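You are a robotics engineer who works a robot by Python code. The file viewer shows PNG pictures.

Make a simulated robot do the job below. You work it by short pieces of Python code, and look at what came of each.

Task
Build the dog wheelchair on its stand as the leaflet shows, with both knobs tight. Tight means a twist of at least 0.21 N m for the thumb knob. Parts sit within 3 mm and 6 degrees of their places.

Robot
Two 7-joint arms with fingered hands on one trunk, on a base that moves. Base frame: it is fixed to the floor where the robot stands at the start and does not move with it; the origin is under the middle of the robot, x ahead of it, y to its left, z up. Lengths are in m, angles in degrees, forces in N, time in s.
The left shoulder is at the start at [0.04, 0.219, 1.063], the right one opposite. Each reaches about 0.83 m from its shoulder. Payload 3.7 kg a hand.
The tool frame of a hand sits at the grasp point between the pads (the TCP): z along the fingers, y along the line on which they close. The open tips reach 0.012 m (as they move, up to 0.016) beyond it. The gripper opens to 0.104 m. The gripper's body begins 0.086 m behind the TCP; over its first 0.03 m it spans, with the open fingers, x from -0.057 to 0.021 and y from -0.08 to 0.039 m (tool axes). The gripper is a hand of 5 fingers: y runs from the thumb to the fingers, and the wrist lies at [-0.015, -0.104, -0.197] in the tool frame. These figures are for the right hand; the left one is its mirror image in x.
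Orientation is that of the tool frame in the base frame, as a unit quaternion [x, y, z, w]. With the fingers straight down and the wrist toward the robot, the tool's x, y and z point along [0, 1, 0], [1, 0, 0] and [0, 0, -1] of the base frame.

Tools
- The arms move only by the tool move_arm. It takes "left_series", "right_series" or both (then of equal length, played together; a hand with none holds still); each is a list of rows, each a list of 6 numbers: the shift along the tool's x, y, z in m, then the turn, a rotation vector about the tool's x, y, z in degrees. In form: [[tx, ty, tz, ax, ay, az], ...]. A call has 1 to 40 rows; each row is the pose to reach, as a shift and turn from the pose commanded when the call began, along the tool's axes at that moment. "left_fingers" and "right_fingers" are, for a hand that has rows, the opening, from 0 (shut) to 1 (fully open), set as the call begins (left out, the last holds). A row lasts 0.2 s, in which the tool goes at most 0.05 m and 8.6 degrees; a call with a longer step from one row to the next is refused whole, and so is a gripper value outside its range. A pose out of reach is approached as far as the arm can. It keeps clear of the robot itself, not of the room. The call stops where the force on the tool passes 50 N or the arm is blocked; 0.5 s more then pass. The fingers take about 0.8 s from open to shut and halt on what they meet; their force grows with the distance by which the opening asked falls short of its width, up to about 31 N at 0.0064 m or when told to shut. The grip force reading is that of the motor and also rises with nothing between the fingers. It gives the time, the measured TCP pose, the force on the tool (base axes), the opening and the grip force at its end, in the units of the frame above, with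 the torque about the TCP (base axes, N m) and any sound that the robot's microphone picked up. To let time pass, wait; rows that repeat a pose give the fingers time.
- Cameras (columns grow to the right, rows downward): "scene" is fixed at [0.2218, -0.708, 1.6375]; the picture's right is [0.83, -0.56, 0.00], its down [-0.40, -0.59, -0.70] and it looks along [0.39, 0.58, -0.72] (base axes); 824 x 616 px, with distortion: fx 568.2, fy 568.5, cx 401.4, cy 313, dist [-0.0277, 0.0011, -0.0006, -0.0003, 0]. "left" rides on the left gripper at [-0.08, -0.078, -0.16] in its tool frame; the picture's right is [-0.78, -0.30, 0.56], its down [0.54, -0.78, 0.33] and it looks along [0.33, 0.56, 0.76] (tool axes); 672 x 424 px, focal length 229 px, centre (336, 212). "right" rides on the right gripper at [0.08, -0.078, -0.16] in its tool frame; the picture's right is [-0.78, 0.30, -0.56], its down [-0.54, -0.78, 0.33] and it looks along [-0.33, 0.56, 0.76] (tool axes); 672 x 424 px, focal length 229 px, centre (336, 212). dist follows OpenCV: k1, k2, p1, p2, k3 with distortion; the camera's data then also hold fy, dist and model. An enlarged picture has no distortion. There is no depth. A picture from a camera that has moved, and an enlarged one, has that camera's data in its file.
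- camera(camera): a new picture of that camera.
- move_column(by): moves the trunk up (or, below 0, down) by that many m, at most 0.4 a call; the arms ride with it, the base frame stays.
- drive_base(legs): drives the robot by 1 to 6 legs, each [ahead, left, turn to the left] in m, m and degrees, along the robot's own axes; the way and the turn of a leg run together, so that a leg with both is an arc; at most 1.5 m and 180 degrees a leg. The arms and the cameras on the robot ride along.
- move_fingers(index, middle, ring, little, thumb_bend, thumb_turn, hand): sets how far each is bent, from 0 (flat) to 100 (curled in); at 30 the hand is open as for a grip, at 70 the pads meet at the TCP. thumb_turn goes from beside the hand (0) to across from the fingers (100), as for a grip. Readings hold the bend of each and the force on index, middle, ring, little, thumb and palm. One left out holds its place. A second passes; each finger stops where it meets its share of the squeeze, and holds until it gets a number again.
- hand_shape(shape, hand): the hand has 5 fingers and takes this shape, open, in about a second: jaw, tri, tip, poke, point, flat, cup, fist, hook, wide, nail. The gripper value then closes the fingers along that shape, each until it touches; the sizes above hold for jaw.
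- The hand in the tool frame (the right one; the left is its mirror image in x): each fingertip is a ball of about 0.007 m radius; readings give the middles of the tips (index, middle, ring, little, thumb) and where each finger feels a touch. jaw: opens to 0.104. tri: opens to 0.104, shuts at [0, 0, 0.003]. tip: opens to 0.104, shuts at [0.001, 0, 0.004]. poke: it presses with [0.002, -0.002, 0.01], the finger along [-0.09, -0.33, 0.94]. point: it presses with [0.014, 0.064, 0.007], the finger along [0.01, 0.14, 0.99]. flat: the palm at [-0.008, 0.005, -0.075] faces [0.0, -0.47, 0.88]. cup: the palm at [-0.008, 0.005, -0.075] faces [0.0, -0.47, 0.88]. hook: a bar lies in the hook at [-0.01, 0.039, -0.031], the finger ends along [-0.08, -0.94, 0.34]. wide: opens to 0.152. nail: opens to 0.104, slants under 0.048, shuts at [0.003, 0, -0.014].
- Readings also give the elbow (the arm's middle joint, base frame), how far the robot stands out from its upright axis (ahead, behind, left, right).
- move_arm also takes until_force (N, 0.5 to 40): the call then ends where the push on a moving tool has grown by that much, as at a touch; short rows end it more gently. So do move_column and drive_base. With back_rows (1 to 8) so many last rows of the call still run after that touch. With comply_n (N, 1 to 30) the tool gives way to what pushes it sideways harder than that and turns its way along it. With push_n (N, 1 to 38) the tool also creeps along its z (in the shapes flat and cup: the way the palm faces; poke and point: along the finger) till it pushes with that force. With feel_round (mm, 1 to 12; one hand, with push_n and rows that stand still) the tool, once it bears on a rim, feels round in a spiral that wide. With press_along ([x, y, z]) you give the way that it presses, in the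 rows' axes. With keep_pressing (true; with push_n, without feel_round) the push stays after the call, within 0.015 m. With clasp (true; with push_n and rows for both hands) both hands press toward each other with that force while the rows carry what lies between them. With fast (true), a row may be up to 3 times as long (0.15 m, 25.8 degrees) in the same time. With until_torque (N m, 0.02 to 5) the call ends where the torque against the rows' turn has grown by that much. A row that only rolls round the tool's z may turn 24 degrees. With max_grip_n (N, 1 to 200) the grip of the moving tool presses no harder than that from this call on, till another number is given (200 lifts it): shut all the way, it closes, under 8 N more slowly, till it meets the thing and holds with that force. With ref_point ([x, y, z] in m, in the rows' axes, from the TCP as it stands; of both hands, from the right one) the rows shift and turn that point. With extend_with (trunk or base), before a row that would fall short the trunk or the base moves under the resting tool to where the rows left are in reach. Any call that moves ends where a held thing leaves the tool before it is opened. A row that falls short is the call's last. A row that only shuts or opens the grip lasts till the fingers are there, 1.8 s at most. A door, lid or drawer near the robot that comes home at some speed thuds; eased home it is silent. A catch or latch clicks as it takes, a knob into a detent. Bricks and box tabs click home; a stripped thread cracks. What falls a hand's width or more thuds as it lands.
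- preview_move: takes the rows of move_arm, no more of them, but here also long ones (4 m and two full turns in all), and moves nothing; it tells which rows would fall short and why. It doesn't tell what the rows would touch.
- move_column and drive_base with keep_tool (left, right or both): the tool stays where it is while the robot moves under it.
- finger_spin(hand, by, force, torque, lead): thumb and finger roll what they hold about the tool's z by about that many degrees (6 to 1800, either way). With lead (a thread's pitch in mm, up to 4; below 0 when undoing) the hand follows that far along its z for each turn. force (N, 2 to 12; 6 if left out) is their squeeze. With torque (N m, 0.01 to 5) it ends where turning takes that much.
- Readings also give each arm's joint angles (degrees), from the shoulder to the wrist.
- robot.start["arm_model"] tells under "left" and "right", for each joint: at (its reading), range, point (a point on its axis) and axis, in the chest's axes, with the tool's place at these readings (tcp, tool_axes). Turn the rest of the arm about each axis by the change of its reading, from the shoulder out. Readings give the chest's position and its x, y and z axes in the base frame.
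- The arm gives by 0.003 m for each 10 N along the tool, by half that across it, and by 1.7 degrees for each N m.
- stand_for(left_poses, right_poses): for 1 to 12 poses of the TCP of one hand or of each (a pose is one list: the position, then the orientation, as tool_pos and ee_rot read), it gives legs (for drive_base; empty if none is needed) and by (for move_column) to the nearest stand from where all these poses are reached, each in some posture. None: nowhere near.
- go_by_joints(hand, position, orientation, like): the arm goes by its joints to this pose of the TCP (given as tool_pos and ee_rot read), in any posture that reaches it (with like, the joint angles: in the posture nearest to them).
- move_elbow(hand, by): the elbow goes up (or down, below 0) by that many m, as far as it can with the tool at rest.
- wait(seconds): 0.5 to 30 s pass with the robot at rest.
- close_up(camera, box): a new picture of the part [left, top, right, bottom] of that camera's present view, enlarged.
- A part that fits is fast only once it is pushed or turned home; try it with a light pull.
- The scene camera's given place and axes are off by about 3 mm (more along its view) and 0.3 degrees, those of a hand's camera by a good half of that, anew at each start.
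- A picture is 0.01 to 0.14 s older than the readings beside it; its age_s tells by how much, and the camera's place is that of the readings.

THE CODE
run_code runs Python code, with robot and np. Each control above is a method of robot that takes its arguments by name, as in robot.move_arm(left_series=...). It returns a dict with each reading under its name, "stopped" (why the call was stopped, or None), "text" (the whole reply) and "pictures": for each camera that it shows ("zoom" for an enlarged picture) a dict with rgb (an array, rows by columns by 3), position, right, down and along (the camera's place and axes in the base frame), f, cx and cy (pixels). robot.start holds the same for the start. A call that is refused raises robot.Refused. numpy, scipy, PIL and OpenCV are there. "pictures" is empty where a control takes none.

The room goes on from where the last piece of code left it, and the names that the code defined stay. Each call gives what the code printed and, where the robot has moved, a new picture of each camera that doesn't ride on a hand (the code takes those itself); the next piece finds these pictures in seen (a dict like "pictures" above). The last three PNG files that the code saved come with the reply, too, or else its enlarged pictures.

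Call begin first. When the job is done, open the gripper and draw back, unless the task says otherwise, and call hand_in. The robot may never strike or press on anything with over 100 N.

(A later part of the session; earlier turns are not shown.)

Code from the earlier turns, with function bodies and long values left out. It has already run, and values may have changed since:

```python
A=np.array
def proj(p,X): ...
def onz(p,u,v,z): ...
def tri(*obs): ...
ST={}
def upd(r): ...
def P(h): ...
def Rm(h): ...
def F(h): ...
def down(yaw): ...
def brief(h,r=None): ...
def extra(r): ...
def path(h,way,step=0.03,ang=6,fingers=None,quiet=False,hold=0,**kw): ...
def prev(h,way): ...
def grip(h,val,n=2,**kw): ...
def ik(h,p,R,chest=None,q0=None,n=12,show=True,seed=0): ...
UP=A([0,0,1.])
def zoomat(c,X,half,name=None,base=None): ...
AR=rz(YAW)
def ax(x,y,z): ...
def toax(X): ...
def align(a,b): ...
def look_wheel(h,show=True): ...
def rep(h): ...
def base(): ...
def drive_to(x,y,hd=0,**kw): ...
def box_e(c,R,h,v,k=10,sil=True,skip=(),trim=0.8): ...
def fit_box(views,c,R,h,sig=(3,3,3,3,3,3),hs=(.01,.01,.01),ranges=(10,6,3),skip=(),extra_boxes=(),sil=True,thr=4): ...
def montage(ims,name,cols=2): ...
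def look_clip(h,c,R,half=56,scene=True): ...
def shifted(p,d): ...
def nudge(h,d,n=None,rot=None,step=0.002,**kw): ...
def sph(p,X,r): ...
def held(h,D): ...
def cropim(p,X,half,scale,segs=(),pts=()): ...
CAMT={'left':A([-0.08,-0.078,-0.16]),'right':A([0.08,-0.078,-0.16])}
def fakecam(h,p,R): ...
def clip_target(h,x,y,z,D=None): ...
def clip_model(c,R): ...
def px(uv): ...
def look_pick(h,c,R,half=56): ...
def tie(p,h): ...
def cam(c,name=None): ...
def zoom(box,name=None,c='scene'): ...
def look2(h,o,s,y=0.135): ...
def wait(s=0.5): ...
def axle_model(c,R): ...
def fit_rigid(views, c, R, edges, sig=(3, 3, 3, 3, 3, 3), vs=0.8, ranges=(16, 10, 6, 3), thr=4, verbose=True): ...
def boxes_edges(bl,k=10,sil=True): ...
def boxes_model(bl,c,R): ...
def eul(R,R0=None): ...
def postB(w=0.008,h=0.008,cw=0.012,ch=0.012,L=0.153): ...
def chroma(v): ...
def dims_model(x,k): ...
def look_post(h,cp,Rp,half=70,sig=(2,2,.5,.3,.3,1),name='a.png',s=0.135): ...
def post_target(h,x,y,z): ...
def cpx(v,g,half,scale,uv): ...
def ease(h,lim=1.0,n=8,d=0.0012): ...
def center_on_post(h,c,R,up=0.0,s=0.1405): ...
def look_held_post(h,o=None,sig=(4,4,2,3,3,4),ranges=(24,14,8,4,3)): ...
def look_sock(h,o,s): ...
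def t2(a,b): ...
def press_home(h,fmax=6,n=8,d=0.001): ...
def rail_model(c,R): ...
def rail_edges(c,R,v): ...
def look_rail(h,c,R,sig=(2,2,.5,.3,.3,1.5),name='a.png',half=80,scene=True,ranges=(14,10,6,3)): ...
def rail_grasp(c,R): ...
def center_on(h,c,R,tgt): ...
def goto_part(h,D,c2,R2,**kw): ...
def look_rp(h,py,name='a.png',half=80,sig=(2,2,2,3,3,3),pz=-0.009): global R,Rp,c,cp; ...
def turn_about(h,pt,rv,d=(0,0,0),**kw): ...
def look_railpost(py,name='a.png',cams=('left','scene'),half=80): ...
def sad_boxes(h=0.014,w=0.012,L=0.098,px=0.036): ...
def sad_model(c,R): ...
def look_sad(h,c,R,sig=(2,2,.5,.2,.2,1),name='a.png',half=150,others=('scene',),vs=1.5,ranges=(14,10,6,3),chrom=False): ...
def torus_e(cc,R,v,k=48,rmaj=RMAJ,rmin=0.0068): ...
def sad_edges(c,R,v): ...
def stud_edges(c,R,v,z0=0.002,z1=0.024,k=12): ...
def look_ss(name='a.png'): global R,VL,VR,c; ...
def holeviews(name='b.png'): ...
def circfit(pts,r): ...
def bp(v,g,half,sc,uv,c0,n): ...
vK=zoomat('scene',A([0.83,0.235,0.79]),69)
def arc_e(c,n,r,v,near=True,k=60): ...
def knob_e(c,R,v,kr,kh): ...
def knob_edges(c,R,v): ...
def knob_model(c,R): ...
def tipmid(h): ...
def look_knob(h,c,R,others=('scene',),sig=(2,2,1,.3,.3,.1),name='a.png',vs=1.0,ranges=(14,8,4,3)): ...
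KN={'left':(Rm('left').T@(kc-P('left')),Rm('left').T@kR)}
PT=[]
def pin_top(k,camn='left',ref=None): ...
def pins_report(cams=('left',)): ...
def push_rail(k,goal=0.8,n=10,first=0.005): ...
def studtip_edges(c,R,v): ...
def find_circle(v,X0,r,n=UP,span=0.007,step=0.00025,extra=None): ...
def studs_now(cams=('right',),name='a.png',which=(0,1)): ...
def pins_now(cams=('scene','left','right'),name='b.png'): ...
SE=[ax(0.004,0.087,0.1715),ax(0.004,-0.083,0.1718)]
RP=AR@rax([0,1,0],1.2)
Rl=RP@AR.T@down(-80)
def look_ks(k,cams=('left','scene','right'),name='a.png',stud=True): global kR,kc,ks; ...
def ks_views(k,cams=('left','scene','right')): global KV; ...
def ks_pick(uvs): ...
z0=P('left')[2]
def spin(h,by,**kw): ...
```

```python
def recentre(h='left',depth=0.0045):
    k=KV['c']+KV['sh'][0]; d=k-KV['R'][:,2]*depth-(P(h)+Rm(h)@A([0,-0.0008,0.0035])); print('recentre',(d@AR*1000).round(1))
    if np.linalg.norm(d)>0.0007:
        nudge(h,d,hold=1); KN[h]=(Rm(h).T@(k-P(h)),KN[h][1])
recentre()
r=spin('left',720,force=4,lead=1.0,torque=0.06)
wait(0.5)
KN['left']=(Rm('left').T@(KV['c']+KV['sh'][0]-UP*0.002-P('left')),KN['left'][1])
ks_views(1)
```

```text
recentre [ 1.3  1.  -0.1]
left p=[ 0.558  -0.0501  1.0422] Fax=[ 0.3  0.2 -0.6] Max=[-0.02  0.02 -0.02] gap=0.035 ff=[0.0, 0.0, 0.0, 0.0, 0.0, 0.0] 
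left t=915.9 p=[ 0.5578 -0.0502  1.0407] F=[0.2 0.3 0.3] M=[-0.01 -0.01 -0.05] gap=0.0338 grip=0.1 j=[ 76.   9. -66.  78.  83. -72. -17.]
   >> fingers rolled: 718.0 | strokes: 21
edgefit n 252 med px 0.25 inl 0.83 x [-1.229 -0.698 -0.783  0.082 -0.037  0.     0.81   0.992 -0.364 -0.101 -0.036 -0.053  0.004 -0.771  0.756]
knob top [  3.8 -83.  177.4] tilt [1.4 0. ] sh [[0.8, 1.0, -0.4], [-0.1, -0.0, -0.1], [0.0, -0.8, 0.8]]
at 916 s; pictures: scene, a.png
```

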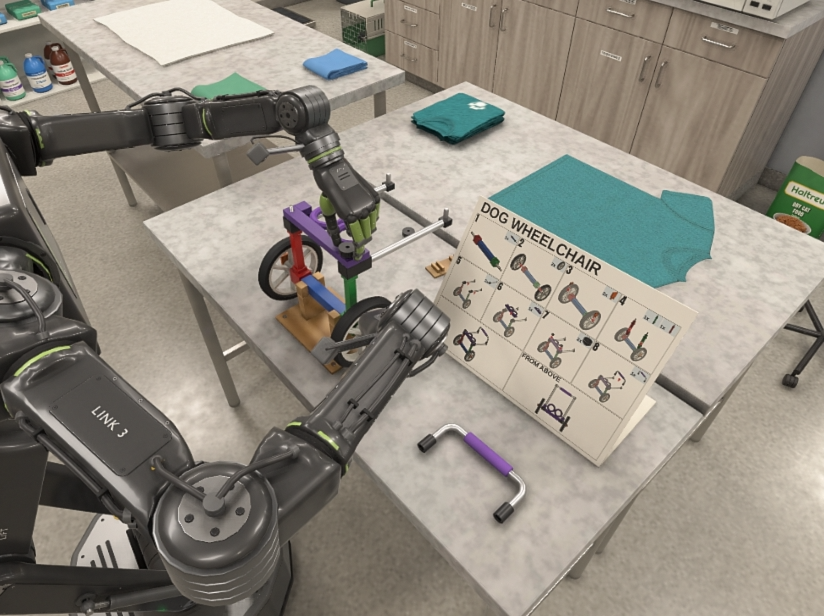

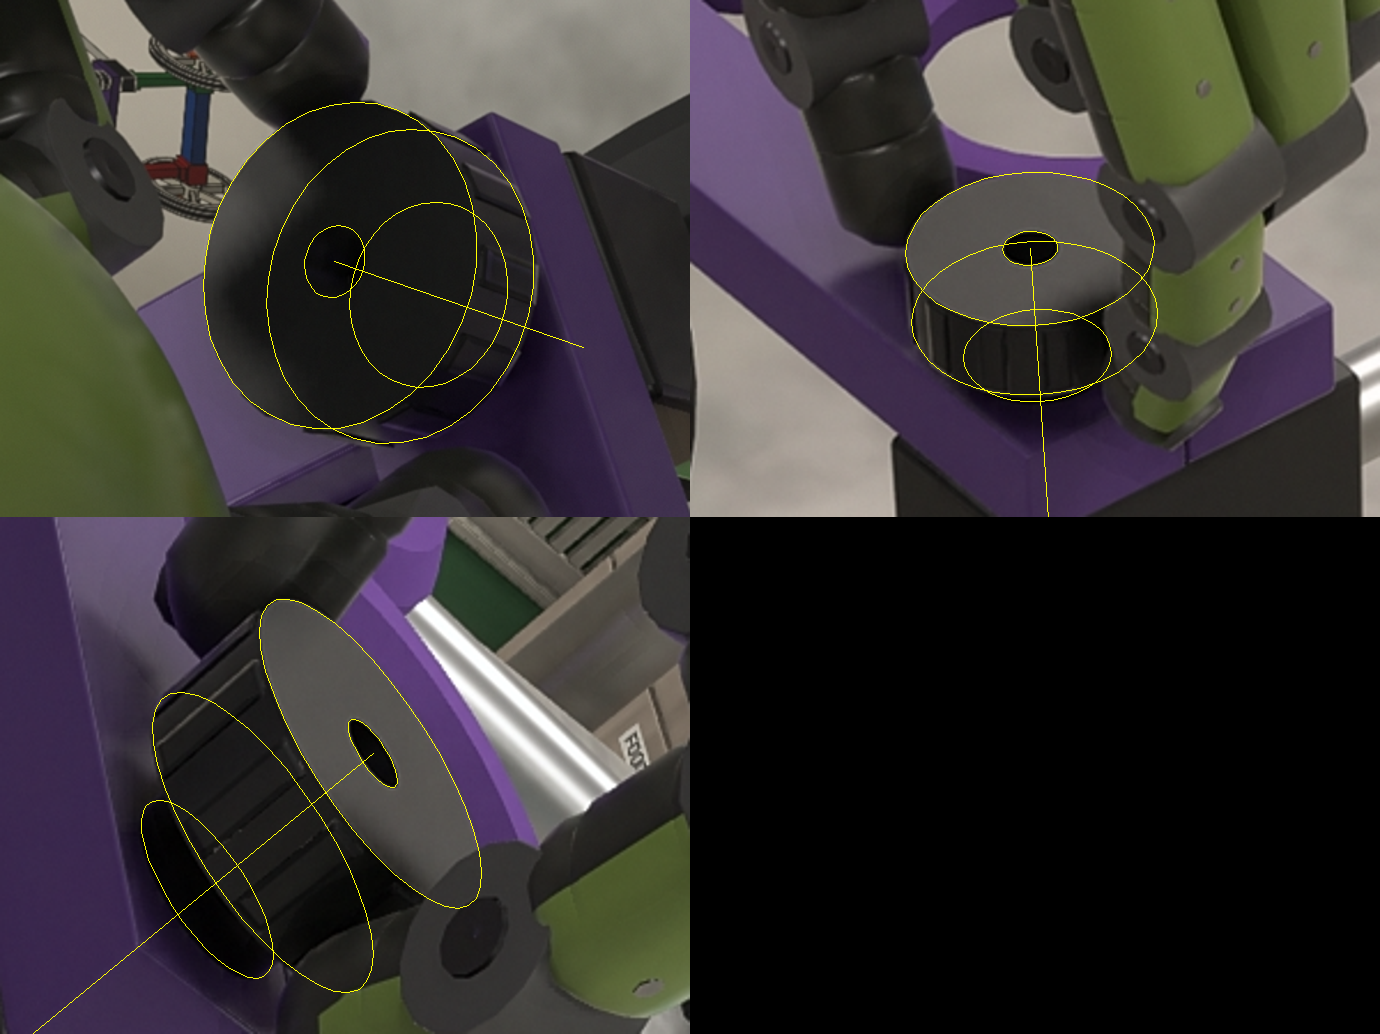

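```python
recentre()
r=spin('left',540,force=4,lead=1.0,torque=0.04)
wait(0.5)
KN['left']=(Rm('left').T@(KV['c']+KV['sh'][0]-UP*0.0015-P('left')),KN['left'][1])
ks_views(1)
pins_now(cams=('scene','right'))
```

```text
recentre [-0.2 -0.5 -0.5]
left p=[ 0.5573 -0.0515  1.04  ] Fax=[-0.1  0.2 -0.4] Max=[-0.   -0.01  0.  ] gap=0.0339 ff=[0.0, 0.1, 0.1, 0.0, 0.0, 0.1] 
left t=924.1 p=[ 0.5571 -0.0511  1.04  ] F=[0.6 0.3 0.5] M=[ 0.01 -0.01 -0.02] gap=0.0346 grip=0.2 j=[ 76.   8. -66.  78.  82. -72. -17.] STOP:the twist at the wrist rose to the torque asked for
   >> fingers rolled: 78.0 | strokes: 2 | stopped: the twist at the wrist rose to the torque asked for
edgefit n 244 med px 0.25 inl 0.83 x [-0.931 -1.228  1.589 -0.008 -0.013  0.     0.468  0.669 -0.534 -0.04   0.024 -0.007 -0.252 -1.247  1.01 ]
knob top [  3.6 -83.2 177.1] tilt [1.4 0.1] sh [[0.5, 0.7, -0.5], [-0.0, 0.0, -0.0], [-0.3, -1.2, 1.0]]
pin 0 not seen 1
pin 1 not seen 1
at 925 s; pictures: scene, a.png, b.png
```

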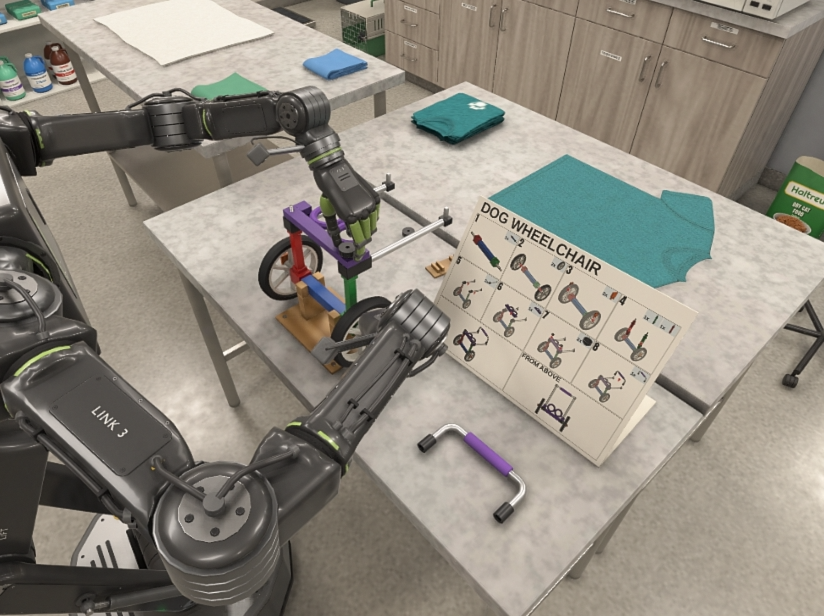

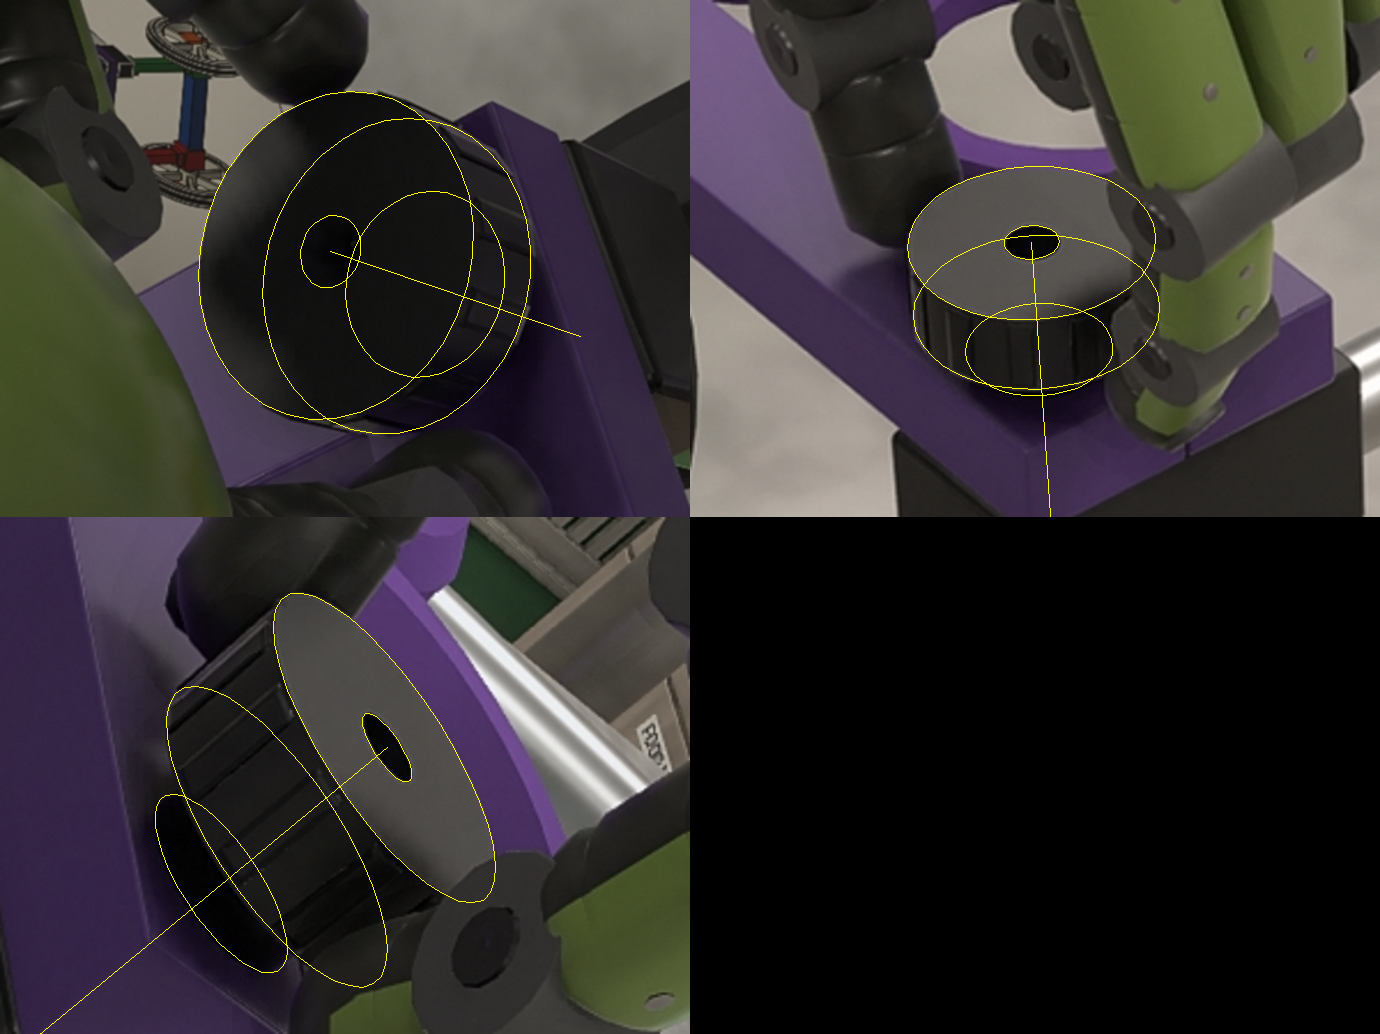

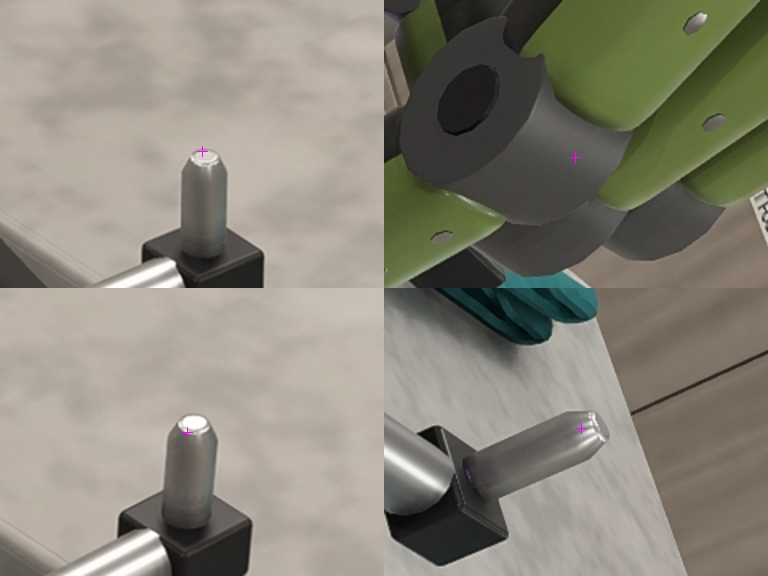

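```python
g=ax(0.232,-0.085,0.147)
X,e=tri(cpx(zoomat('scene',g,69),g,120,1.6,(193,136)),cpx(zoomat('right',g,56),g,120,1.6,(216,136))); print('green pin',toax(X)*1000,e)
r=grip('left',0.44,2)
r=nudge('left',UP*0.07,step=0.007,until_force=2)
r=path('left',[(A([0.55,0.1,1.12]),down(-70)),(A([0.55,0.28,1.15]),down(-60))],step=0.03)
r=path('right',[(A([0.46,-0.30,1.05]),down(60)),(A([0.38,-0.36,1.15]),down(45))],step=0.03)
drive_to(0.195,0.08,0)
r=upd(robot.move_column(by=-0.12)); print(ST['chest position'],P('left'),P('right'),r['stopped'])
K2=onz(*cpx(vK,A([0.83,0.235,0.79]),180,2.4,(667,384)),0.7958); print(K2)
Rk=down(-60)
s=ik('left',K2-UP*0.001,Rk,None,n=1)
prev('left',[(A([0.80,0.30,1.0]),Rk),(K2+A([0,0.05,0.10]),Rk),(K2+UP*0.03,Rk),(K2,Rk)])
print('cam at grasp',K2+Rk@CAMT['left'],toax(K2+Rk@CAMT['left']),'pin',PT[0])
```

```text
green pin [229.8873 -86.8002 151.285 ] [0.2716 0.2716]
left t=925.4 p=[ 0.5572 -0.0511  1.0401] F=[-0.6  0.4  0.3] M=[ 0.02  0.01 -0.02] gap=0.0451 grip=0.0 j=[ 76.   8. -66.  78.  82. -72. -17.]
   >> left joints allow a turn about the tool's z of: [60.0, -140.0]
left p=[ 0.5575 -0.0523  1.1099] Fax=[ 1.1 -0.   0.7] Max=[-0.03 -0.01 -0.03] gap=0.0451 ff=[0.0, 0.1, 0.0, 0.0, 0.0, 0.1] 
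left t=932.3 p=[0.5492 0.2817 1.1498] F=[-0.4 -0.5  0.1] M=[-0.01 -0.04  0.01] gap=0.0451 grip=0.1 j=[ 77.  54. -48.  96.  98. -87. -19.]
   >> left joints allow a turn about the tool's z of: [130.0, -210.0]
right t=934.6 p=[ 0.381  -0.3604  1.1515] F=[-0.4 -0.4 -0.1] M=[ 0.   -0.02 -0.03] gap=0.0625 grip=0.0 j=[ 79. 105. -57. 113. 122. -78. -32.]
   >> right joints allow a turn about the tool's z of: [90.0, -70.0]
base [ 0.1903  0.0744 -0.1   ] None
[0.191, 0.0783, 1.1054] [0.6766 0.3053 1.0322] [ 0.5065 -0.3347  1.0315] None
[0.8493 0.1921 0.7958]
  q [ 69.  14. -57.  37.  84. -63. -50.] margin 35 elbow [0.53 0.36 1.01] wrist [0.81 0.29 0.99]
every row is in reach
left fingertips at the last pose, as now bent (base frame): [[0.866, 0.167, 0.79], [0.857, 0.201, 0.842], [0.868, 0.211, 0.849], [0.878, 0.218, 0.856], [0.836, 0.219, 0.791]]
cam at grasp [0.741  0.2197 0.9558] [0.2195 0.1625 0.0913] pin [0.764  0.1424 1.0102]
at 939 s; pictures: scene, 1609_zoom.png, 1611_zoom.png
```

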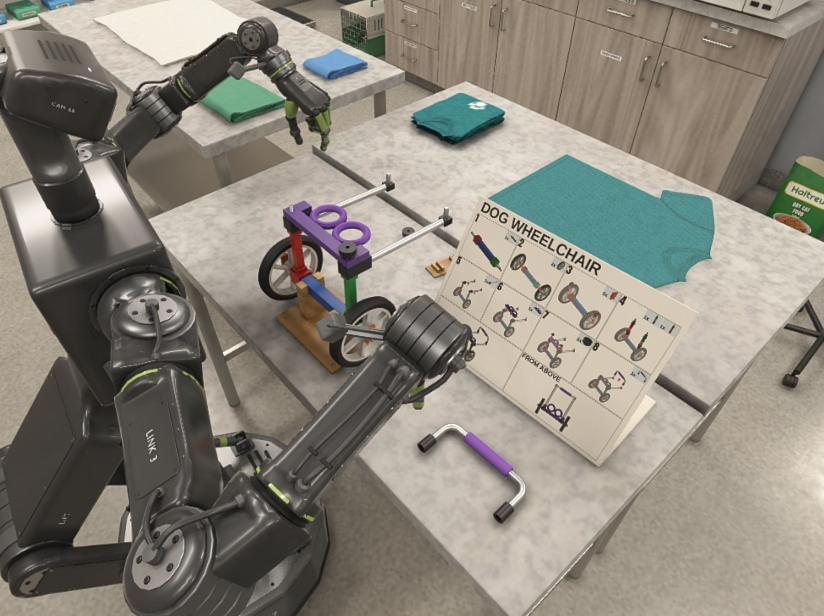

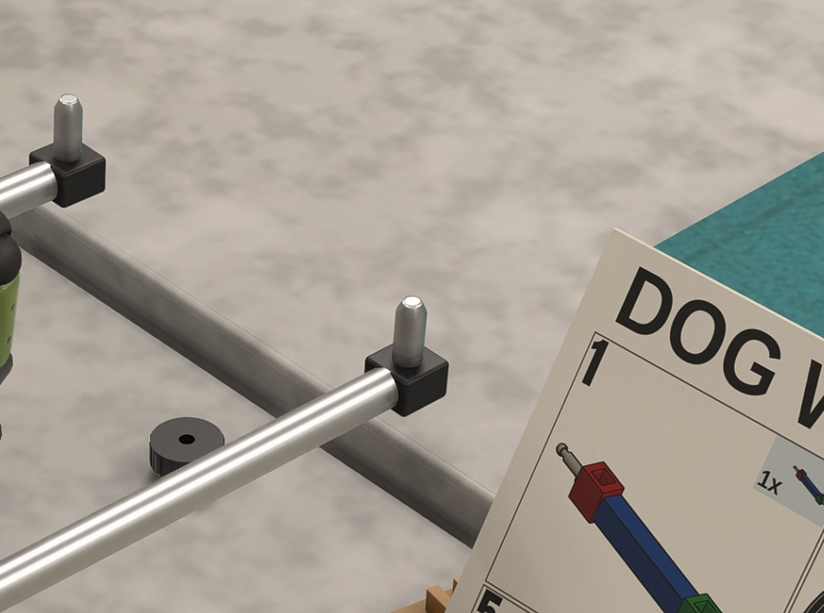

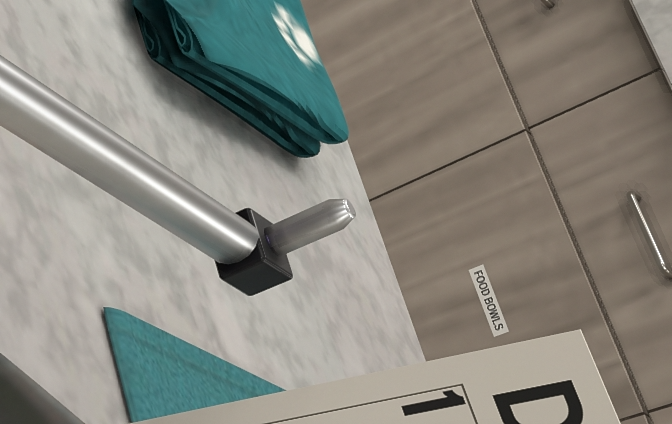

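```python
Rk=down(-63)
r=path('left',[(A([0.80,0.30,1.0]),Rk),(K2+A([0,0.05,0.10]),Rk),(K2+UP*0.035,Rk)],step=0.015)
wait(0.5)
kc,kR=look_knob('left',K2,np.eye(3),sig=(3,3,1,.3,.3,.1))
d=kc+UP*0.010-tipmid('left'); r=nudge('left',d,step=0.005,until_force=2)
wait(0.5)
kc,kR=look_knob('left',kc,np.eye(3))
d=kc-UP*0.0045-tipmid('left'); r=nudge('left',d,step=0.003,until_force=2)
wait(0.5)
kc,kR=look_knob('left',kc,np.eye(3),name='b.png')
```

```text
left t=944.0 p=[0.8515 0.1939 0.8281] F=[-0.3  0.1  0.2] M=[-0.01 -0.02  0.04] gap=0.0451 grip=0.0 j=[ 73.  15. -58.  37.  86. -68. -51.]
   >> left joints allow a turn about the tool's z of: [10.0, -130.0]
edgefit n 184 med px 0.27 inl 0.82 x [ 0.122  0.042 -0.294 -0.062 -0.056  0.     0.504  0.435  0.047 -0.044 -0.039 -0.031]
shift [ 0.6  0.5 -0.2] axis tilt(ax) [-0.   0.1] tipmid-knob (tool) [  1.7   0.6 -30.1] sh [[0.5, 0.4, 0.0], [-0.0, -0.0, -0.0]]
left p=[0.8492 0.1929 0.8079] Fax=[-0.2 -0.1  0.8] Max=[-0.02  0.01  0.  ] gap=0.0451 ff=[0.0, 0.0, 0.0, 0.0, 0.0, 0.0] 
edgefit n 185 med px 0.31 inl 0.83 x [-0.35  -0.319 -0.195  0.123 -0.069  0.     0.429  0.078  0.11  -0.046 -0.014 -0.027]
shift [ 0.1 -0.2 -0.1] axis tilt(ax) [-0.1 -0.1] tipmid-knob (tool) [-0.  -0.  -9.8] sh [[0.4, 0.1, 0.1], [-0.0, -0.0, -0.0]]
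left p=[0.8485 0.1933 0.7941] Fax=[0.5 0.3 0.3] Max=[ 0.02 -0.    0.02] gap=0.0451 ff=[0.0, 0.0, 0.0, 0.0, 0.1, 0.0] 
edgefit n 171 med px 0.28 inl 0.81 x [-0.573 -0.137 -0.198  0.036 -0.073  0.     0.066  0.112 -0.101 -0.019 -0.013 -0.009]
shift [-0.5 -0.  -0.3] axis tilt(ax) [-0.1 -0. ] tipmid-knob (tool) [-0.2 -0.7  4.5] sh [[0.1, 0.1, -0.1], [-0.0, -0.0, -0.0]]
at 949 s; pictures: scene, a.png, b.png
```

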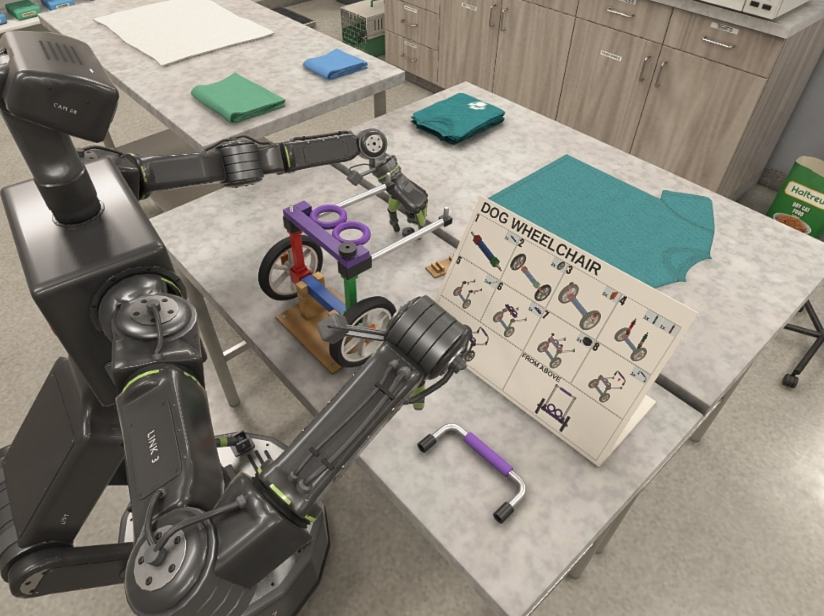

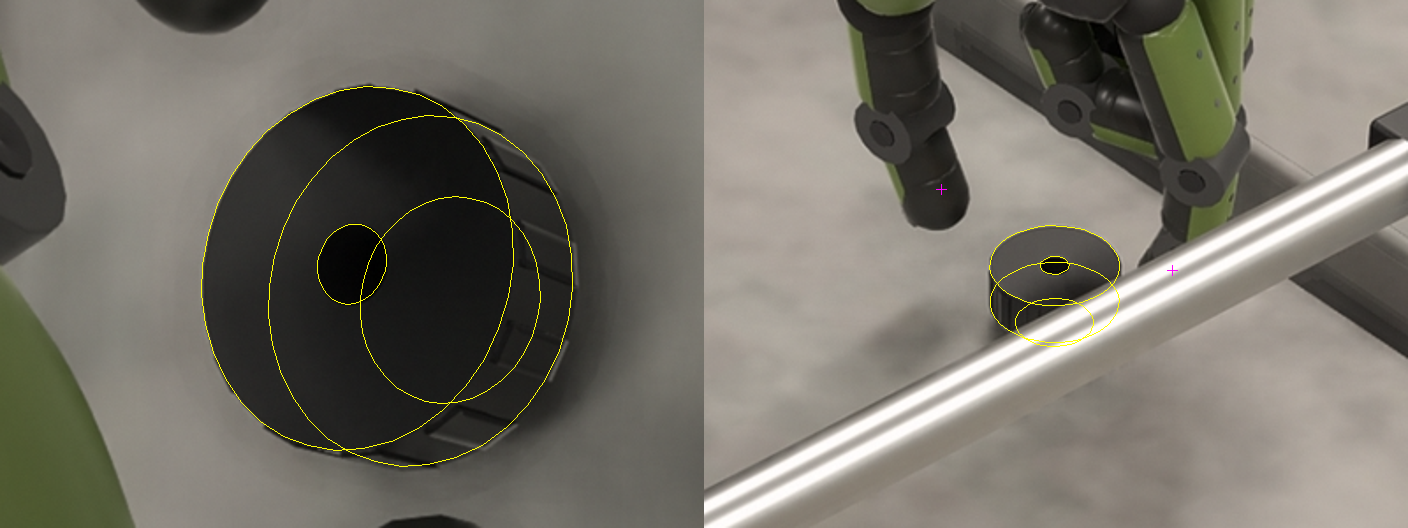

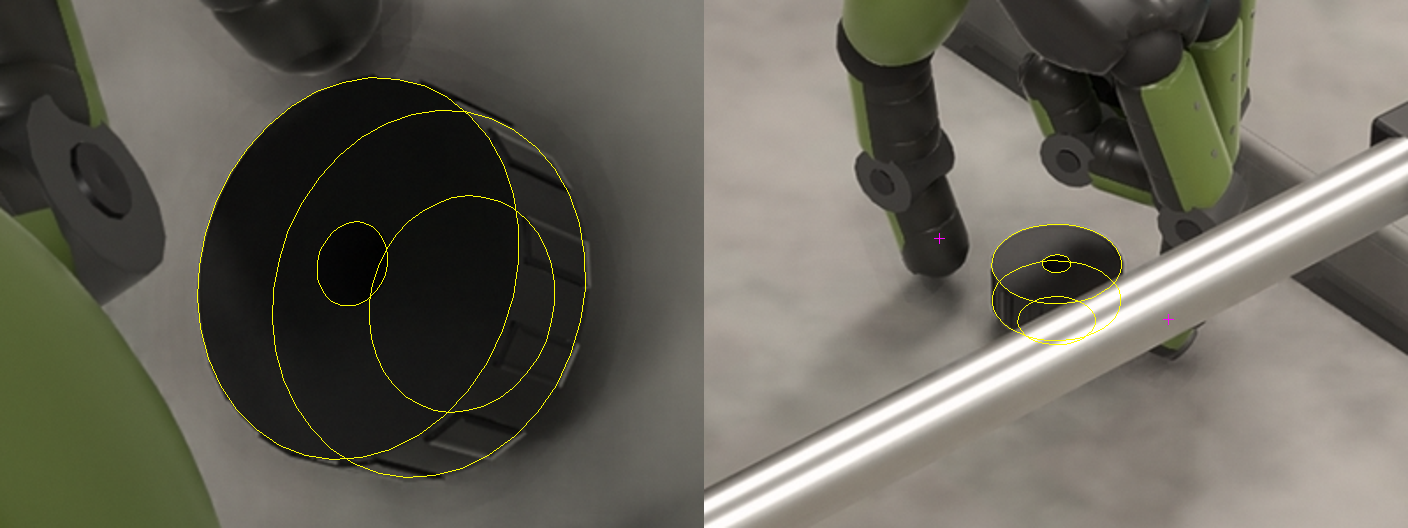

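```python
r=grip('left',0,3,max_grip_n=7)
print(ST['left_finger forces'],ST['left_touch'])
r=nudge('left',UP*0.025,step=0.004)
wait(0.5)
kc,kR=look_knob('left',kc+UP*0.025,np.eye(3),sig=(2,2,2,4,4,.1),others=())
KN={'left':(Rm('left').T@(kc-P('left')),Rm('left').T@kR)}; print(KN['left'][0]*1000)
r=path('left',[(K2+A([-0.01,0.06,0.10]),Rk),(A([0.79,0.31,1.0]),None),(A([0.78,0.28,1.10]),None),(A([0.76,0.2,1.10]),down(-75))],step=0.018)
wait(0.5)
pins_now(cams=('scene','left'))
```

```text
left t=950.8 p=[0.8484 0.1935 0.7942] F=[0.  0.4 0.7] M=[-0.01  0.   -0.01] gap=0.025 grip=7.1 j=[ 70.  14. -57.  34.  86. -65. -55.]
   >> left joints allow a turn about the tool's z of: [10.0, -130.0]
[5.9, 0.1, 0.1, 0.0, 6.0, 0.0] [[0.0006, 0.0143, 0.0041], None, None, None, [-0.0009, -0.016, 0.0027]]
left p=[0.8484 0.1936 0.8191] Fax=[-0.3  1.1 -0.1] Max=[0.   0.02 0.01] gap=0.0239 ff=[6.2, 0.0, 0.0, 0.0, 6.2, 0.1] 
edgefit n 88 med px 0.29 inl 0.88 x [-1.156  1.952 -0.298  0.618  0.29   0.    -0.     0.    -0.   ]
shift [-1.2  2.  -0.3] axis tilt(ax) [ 0.2 -0.6] tipmid-knob (tool) [-0.7  0.1  4.4] sh [[-0.0, 0.0, -0.0]]
[ 0.2339 -0.607  -1.0597]
left t=958.6 p=[0.7602 0.2003 1.101 ] F=[0. 0. 1.] M=[ 0.02 -0.01  0.  ] gap=0.0237 grip=6.6 j=[ 94.  24. -53.  59.  96. -96. -36.]
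   >> left joints allow a turn about the tool's z of: [30.0, -170.0]
red pin [235.   84.  143.3] [0.6 0.6]
pin 1 not seen 1
at 959 s; pictures: scene, a.png, b.png
```

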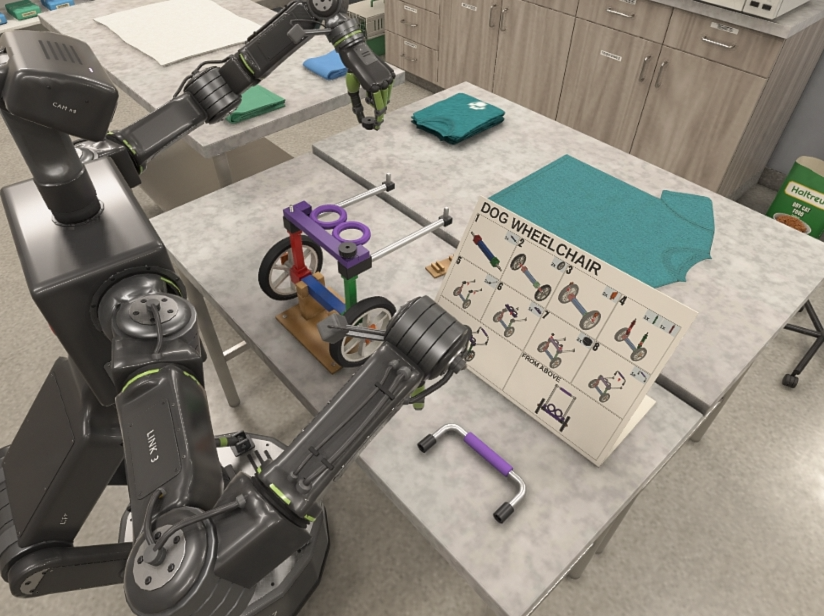

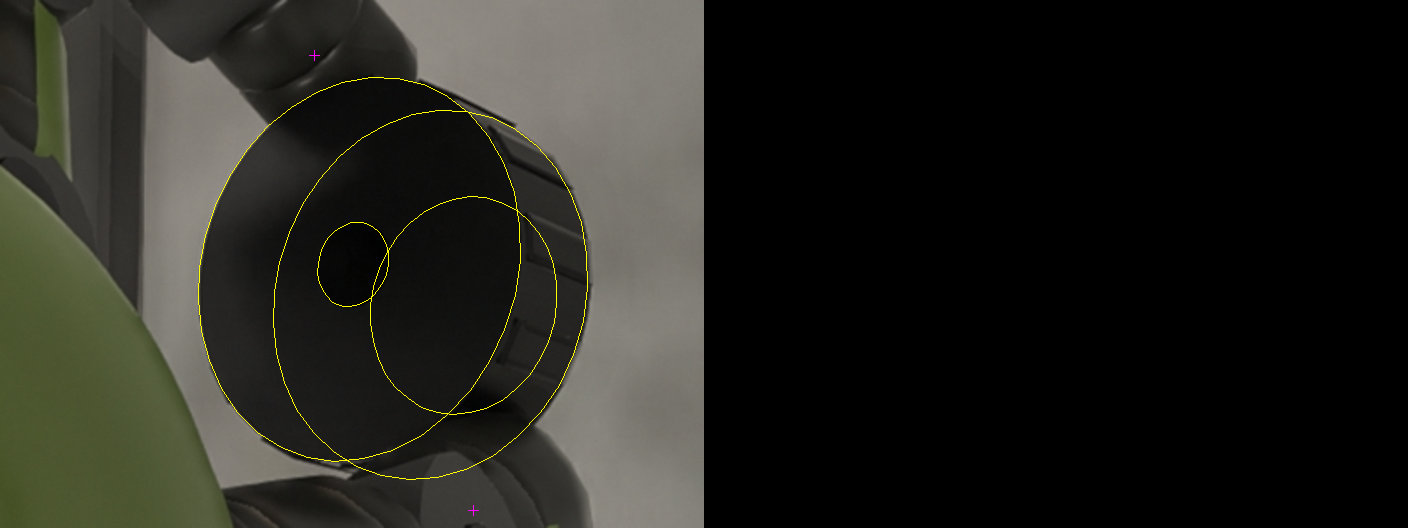

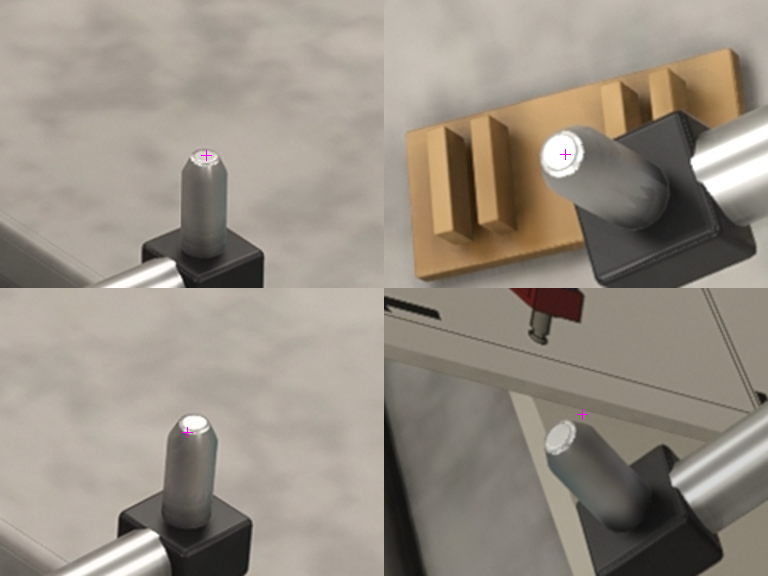

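```python
g=ax(0.232,-0.085,0.147)
X,e=tri(cpx(zoomat('scene',g,69),g,120,1.6,(193,136)),cpx(zoomat('left',g,56),g,120,1.6,(561-384,438-288))); print('green pin',toax(X)*1000,e); PT[1]=X
drive_to(0.06,0.09,0)
r=upd(robot.move_column(by=0.10)); print(ST['chest position'],P('left'),P('right'),r['stopped'])
pr=A([0.44,-0.20,0.99]); Rr=down(70)
v=fakecam('right',pr,Rr); print(v['position'],proj(v,SE[0]),proj(v,SE[1]))
prev('right',[(pr+UP*0.08,Rr),(pr,Rr)])
SE[0]=ax(0.0042,0.087,0.1715)
tgt=SE[0]+RP[:,2]*(0.0165+0.020)
pt=tgt-Rl@KN['left'][0]
r=path('left',[(pt+UP*0.04+A([0.02,0.03,0]),Rl),(pt,Rl)],step=0.015)
r=path('right',[(pr+A([0,-0.05,0.08]),Rr),(pr,Rr)],step=0.02)
wait(0.5)
ks_views(0)
```

```text
green pin [233.7956 -84.0928 148.387 ] [0.6969 0.6969]
base [0.0622 0.088  0.2   ] None
[0.0646, 0.0907, 1.2017] [0.6314 0.2166 1.2004] [ 0.38   -0.3202  1.1313] None
[ 0.3381 -0.2459  1.15  ] [408.5404  42.3864] [436.5015 138.3402]
every row is in reach
right fingertips at the last pose, as now bent (base frame): [[0.454, -0.163, 0.986], [0.448, -0.205, 1.037], [0.462, -0.214, 1.045], [0.472, -0.219, 1.052], [0.428, -0.237, 0.987]]
left t=965.5 p=[0.5378 0.1173 1.0699] F=[ 0.  -0.2 -1. ] M=[-0.01  0.01  0.01] gap=0.0247 grip=7.1 j=[ 75.  27. -56.  93.  90. -82. -18.]
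   >> left joints allow a turn about the tool's z of: [130.0, -210.0]
right t=968.2 p=[ 0.441  -0.1996  0.9891] F=[-0.3  0.2 -0.5] M=[ 0.    0.01 -0.03] gap=0.0625 grip=0.1 j=[ 64.  83. -65. 116. 112. -62. -44.]
   >> right joints allow a turn about the tool's z of: [170.0, -160.0]
edgefit n 231 med px 0.26 inl 0.83 x [-0.414 -0.46   1.765 -0.849 -0.574  0.     0.337  0.316 -0.467 -0.05   0.023  0.024  0.114 -0.682  0.638]
knob top [  5.2  86.4 208.2] tilt [0.7 0.4] sh [[0.3, 0.3, -0.5], [-0.0, 0.0, 0.0], [0.1, -0.7, 0.6]]
at 969 s; pictures: scene, a.png
```

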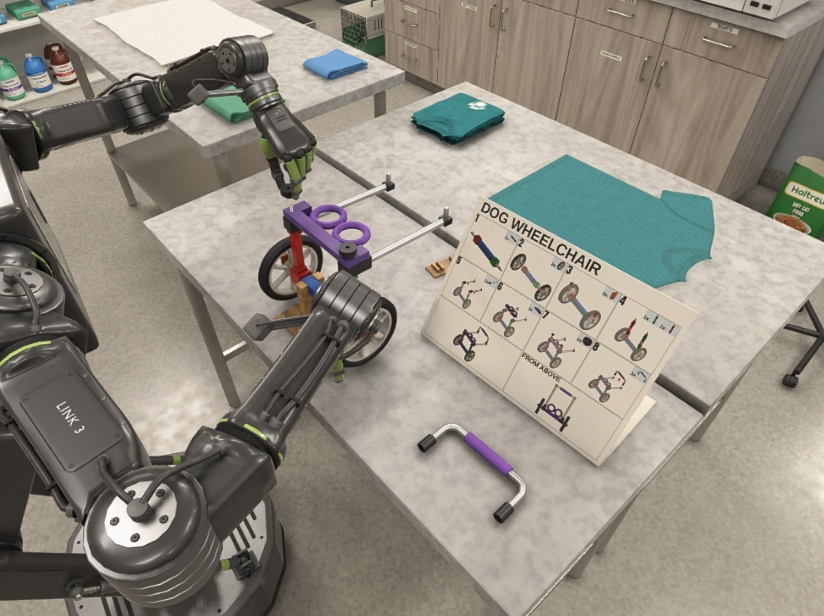

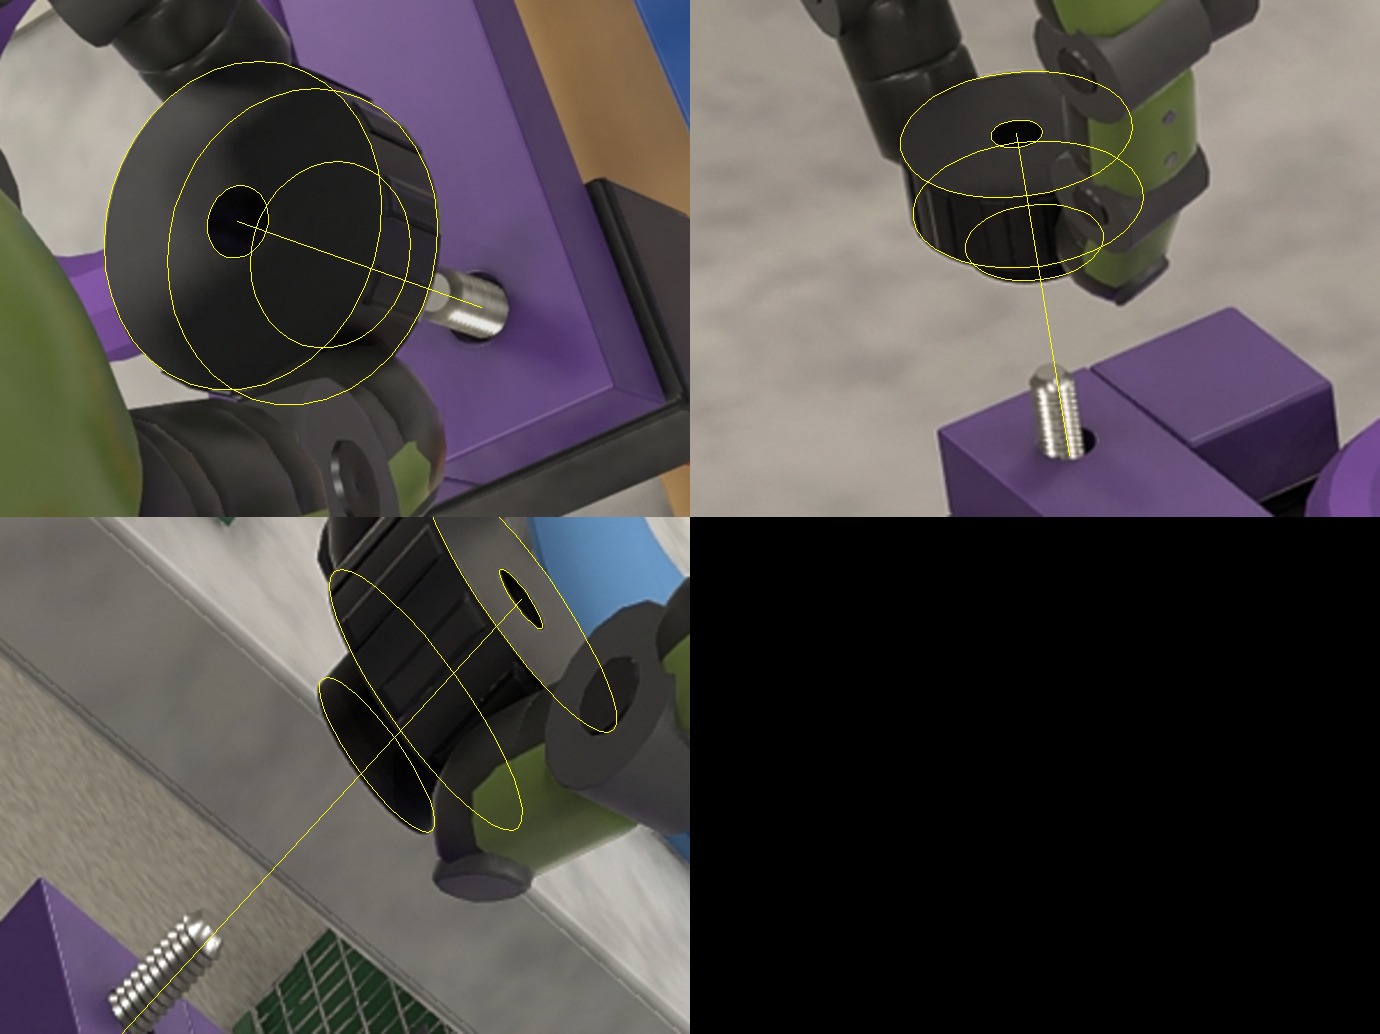

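```python
ks,dd=ks_pick([(433,291),(360,373),(208,408)])
r=nudge('left',-dd+UP*0.005,step=0.003,until_force=2)
wait(0.5)
ks_views(0)
```

```text
stud [  4.1  86.8 171.3] [0.11 0.14 0.23] knob bottom - stud [ 0.9 -0.5 20.4]
left p=[0.5361 0.1194 1.0563] Fax=[-0.5 -0.4  0.5] Max=[-0.02 -0.02 -0.04] gap=0.0246 ff=[6.5, 0.0, 0.1, 0.1, 6.4, 0.0] 
edgefit n 238 med px 0.26 inl 0.82 x [-0.22  -1.008  0.469 -0.284 -0.108  0.     0.69   0.55   0.395 -0.075  0.002 -0.072  0.092 -0.828  0.528]
knob top [  4.   87.8 193.6] tilt [0.6 0.7] sh [[0.7, 0.6, 0.4], [-0.1, 0.0, -0.1], [0.1, -0.8, 0.5]]
at 971 s; pictures: scene, a.png
```

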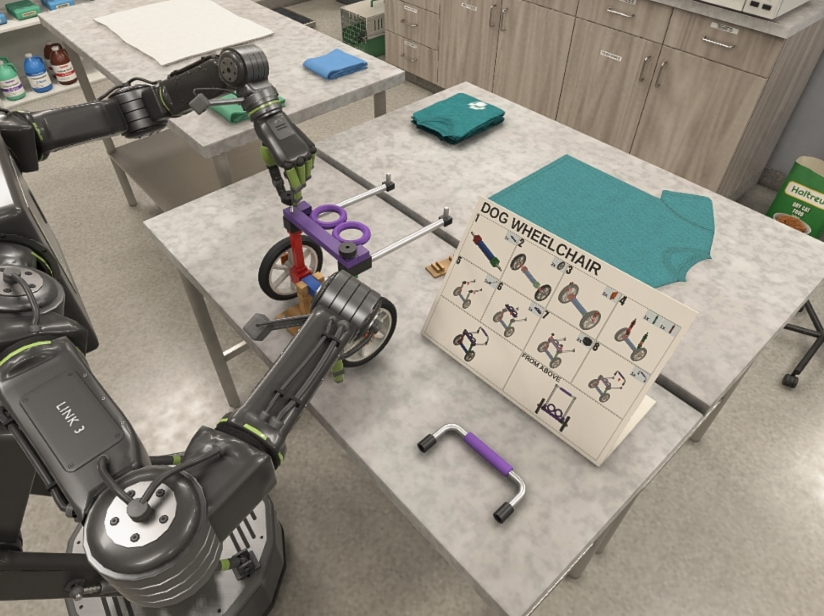

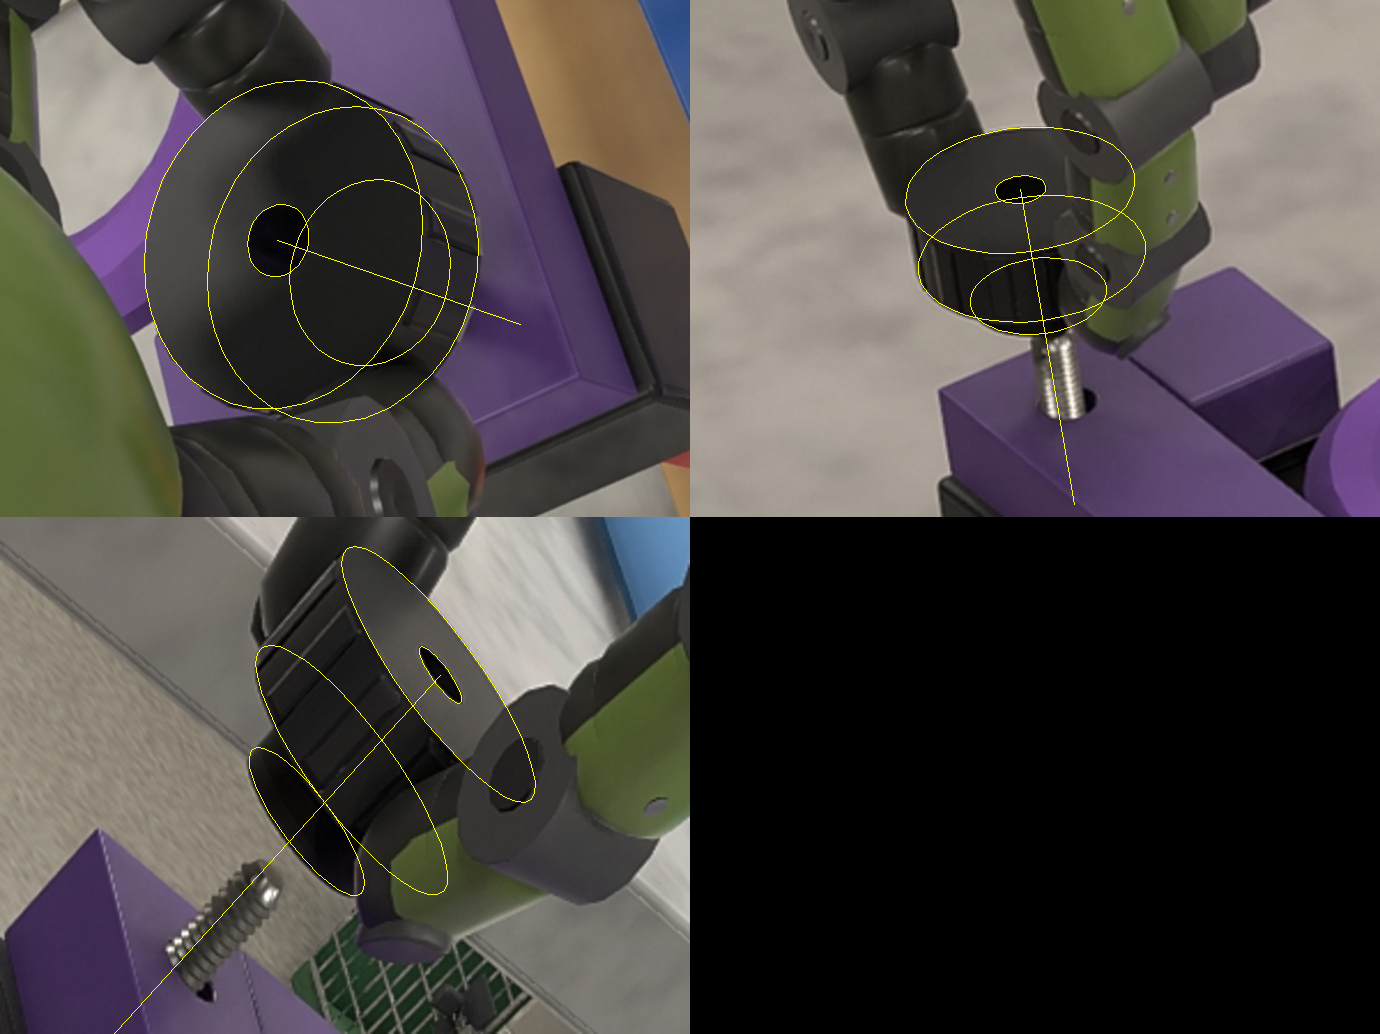

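```python
z0=P('left')[2]
r=nudge('left',AR@A([0.0004,-0.0007,-0.003]),rot=AR@A([0.6,0.5,0]),step=0.001,until_force=1.5)
r=nudge('left',AR@A([0,0,-0.007]),step=0.0007,until_force=1.5)
if not r['stopped']: r=nudge('left',AR@A([0,0,-0.006]),step=0.0005,until_force=1.5)
wait(0.5); print(F('left'),(P('left')[2]-z0)*1000)
ks_views(0)
```

```text
left p=[0.5362 0.1183 1.0552] Fax=[-0.1  0.   0.6] Max=[-0.01  0.    0.01] gap=0.0246 ff=[6.4, 0.0, 0.0, 0.0, 6.3, 0.0] 
left p=[0.5386 0.118  1.0458] Fax=[-1.1  0.2  0.2] Max=[0.02 0.02 0.  ] gap=0.0246 ff=[6.4, 0.0, 0.0, 0.0, 6.4, 0.0] 
left p=[0.5372 0.1177 1.0426] Fax=[-0.6  0.1 -0.8] Max=[-0.01  0.01 -0.01] gap=0.0246 ff=[6.6, 0.0, 0.0, 0.1, 6.3, 0.1] STOP stopped in row 8 (left hand): the force on the tool changed by as much as was asked; the c
[ 0.5  0.6 -2.6] -14.366955826743188
edgefit n 229 med px 0.26 inl 0.83 x [-0.778 -1.009  0.756  0.081  0.33  -0.     0.06   0.236 -0.257 -0.042  0.012 -0.015  0.209 -0.624  0.612]
knob top [  4.5  87.  180.3] tilt [1.3 0.2] sh [[0.1, 0.2, -0.3], [-0.0, 0.0, -0.0], [0.2, -0.6, 0.6]]
at 977 s; pictures: scene, a.png
```

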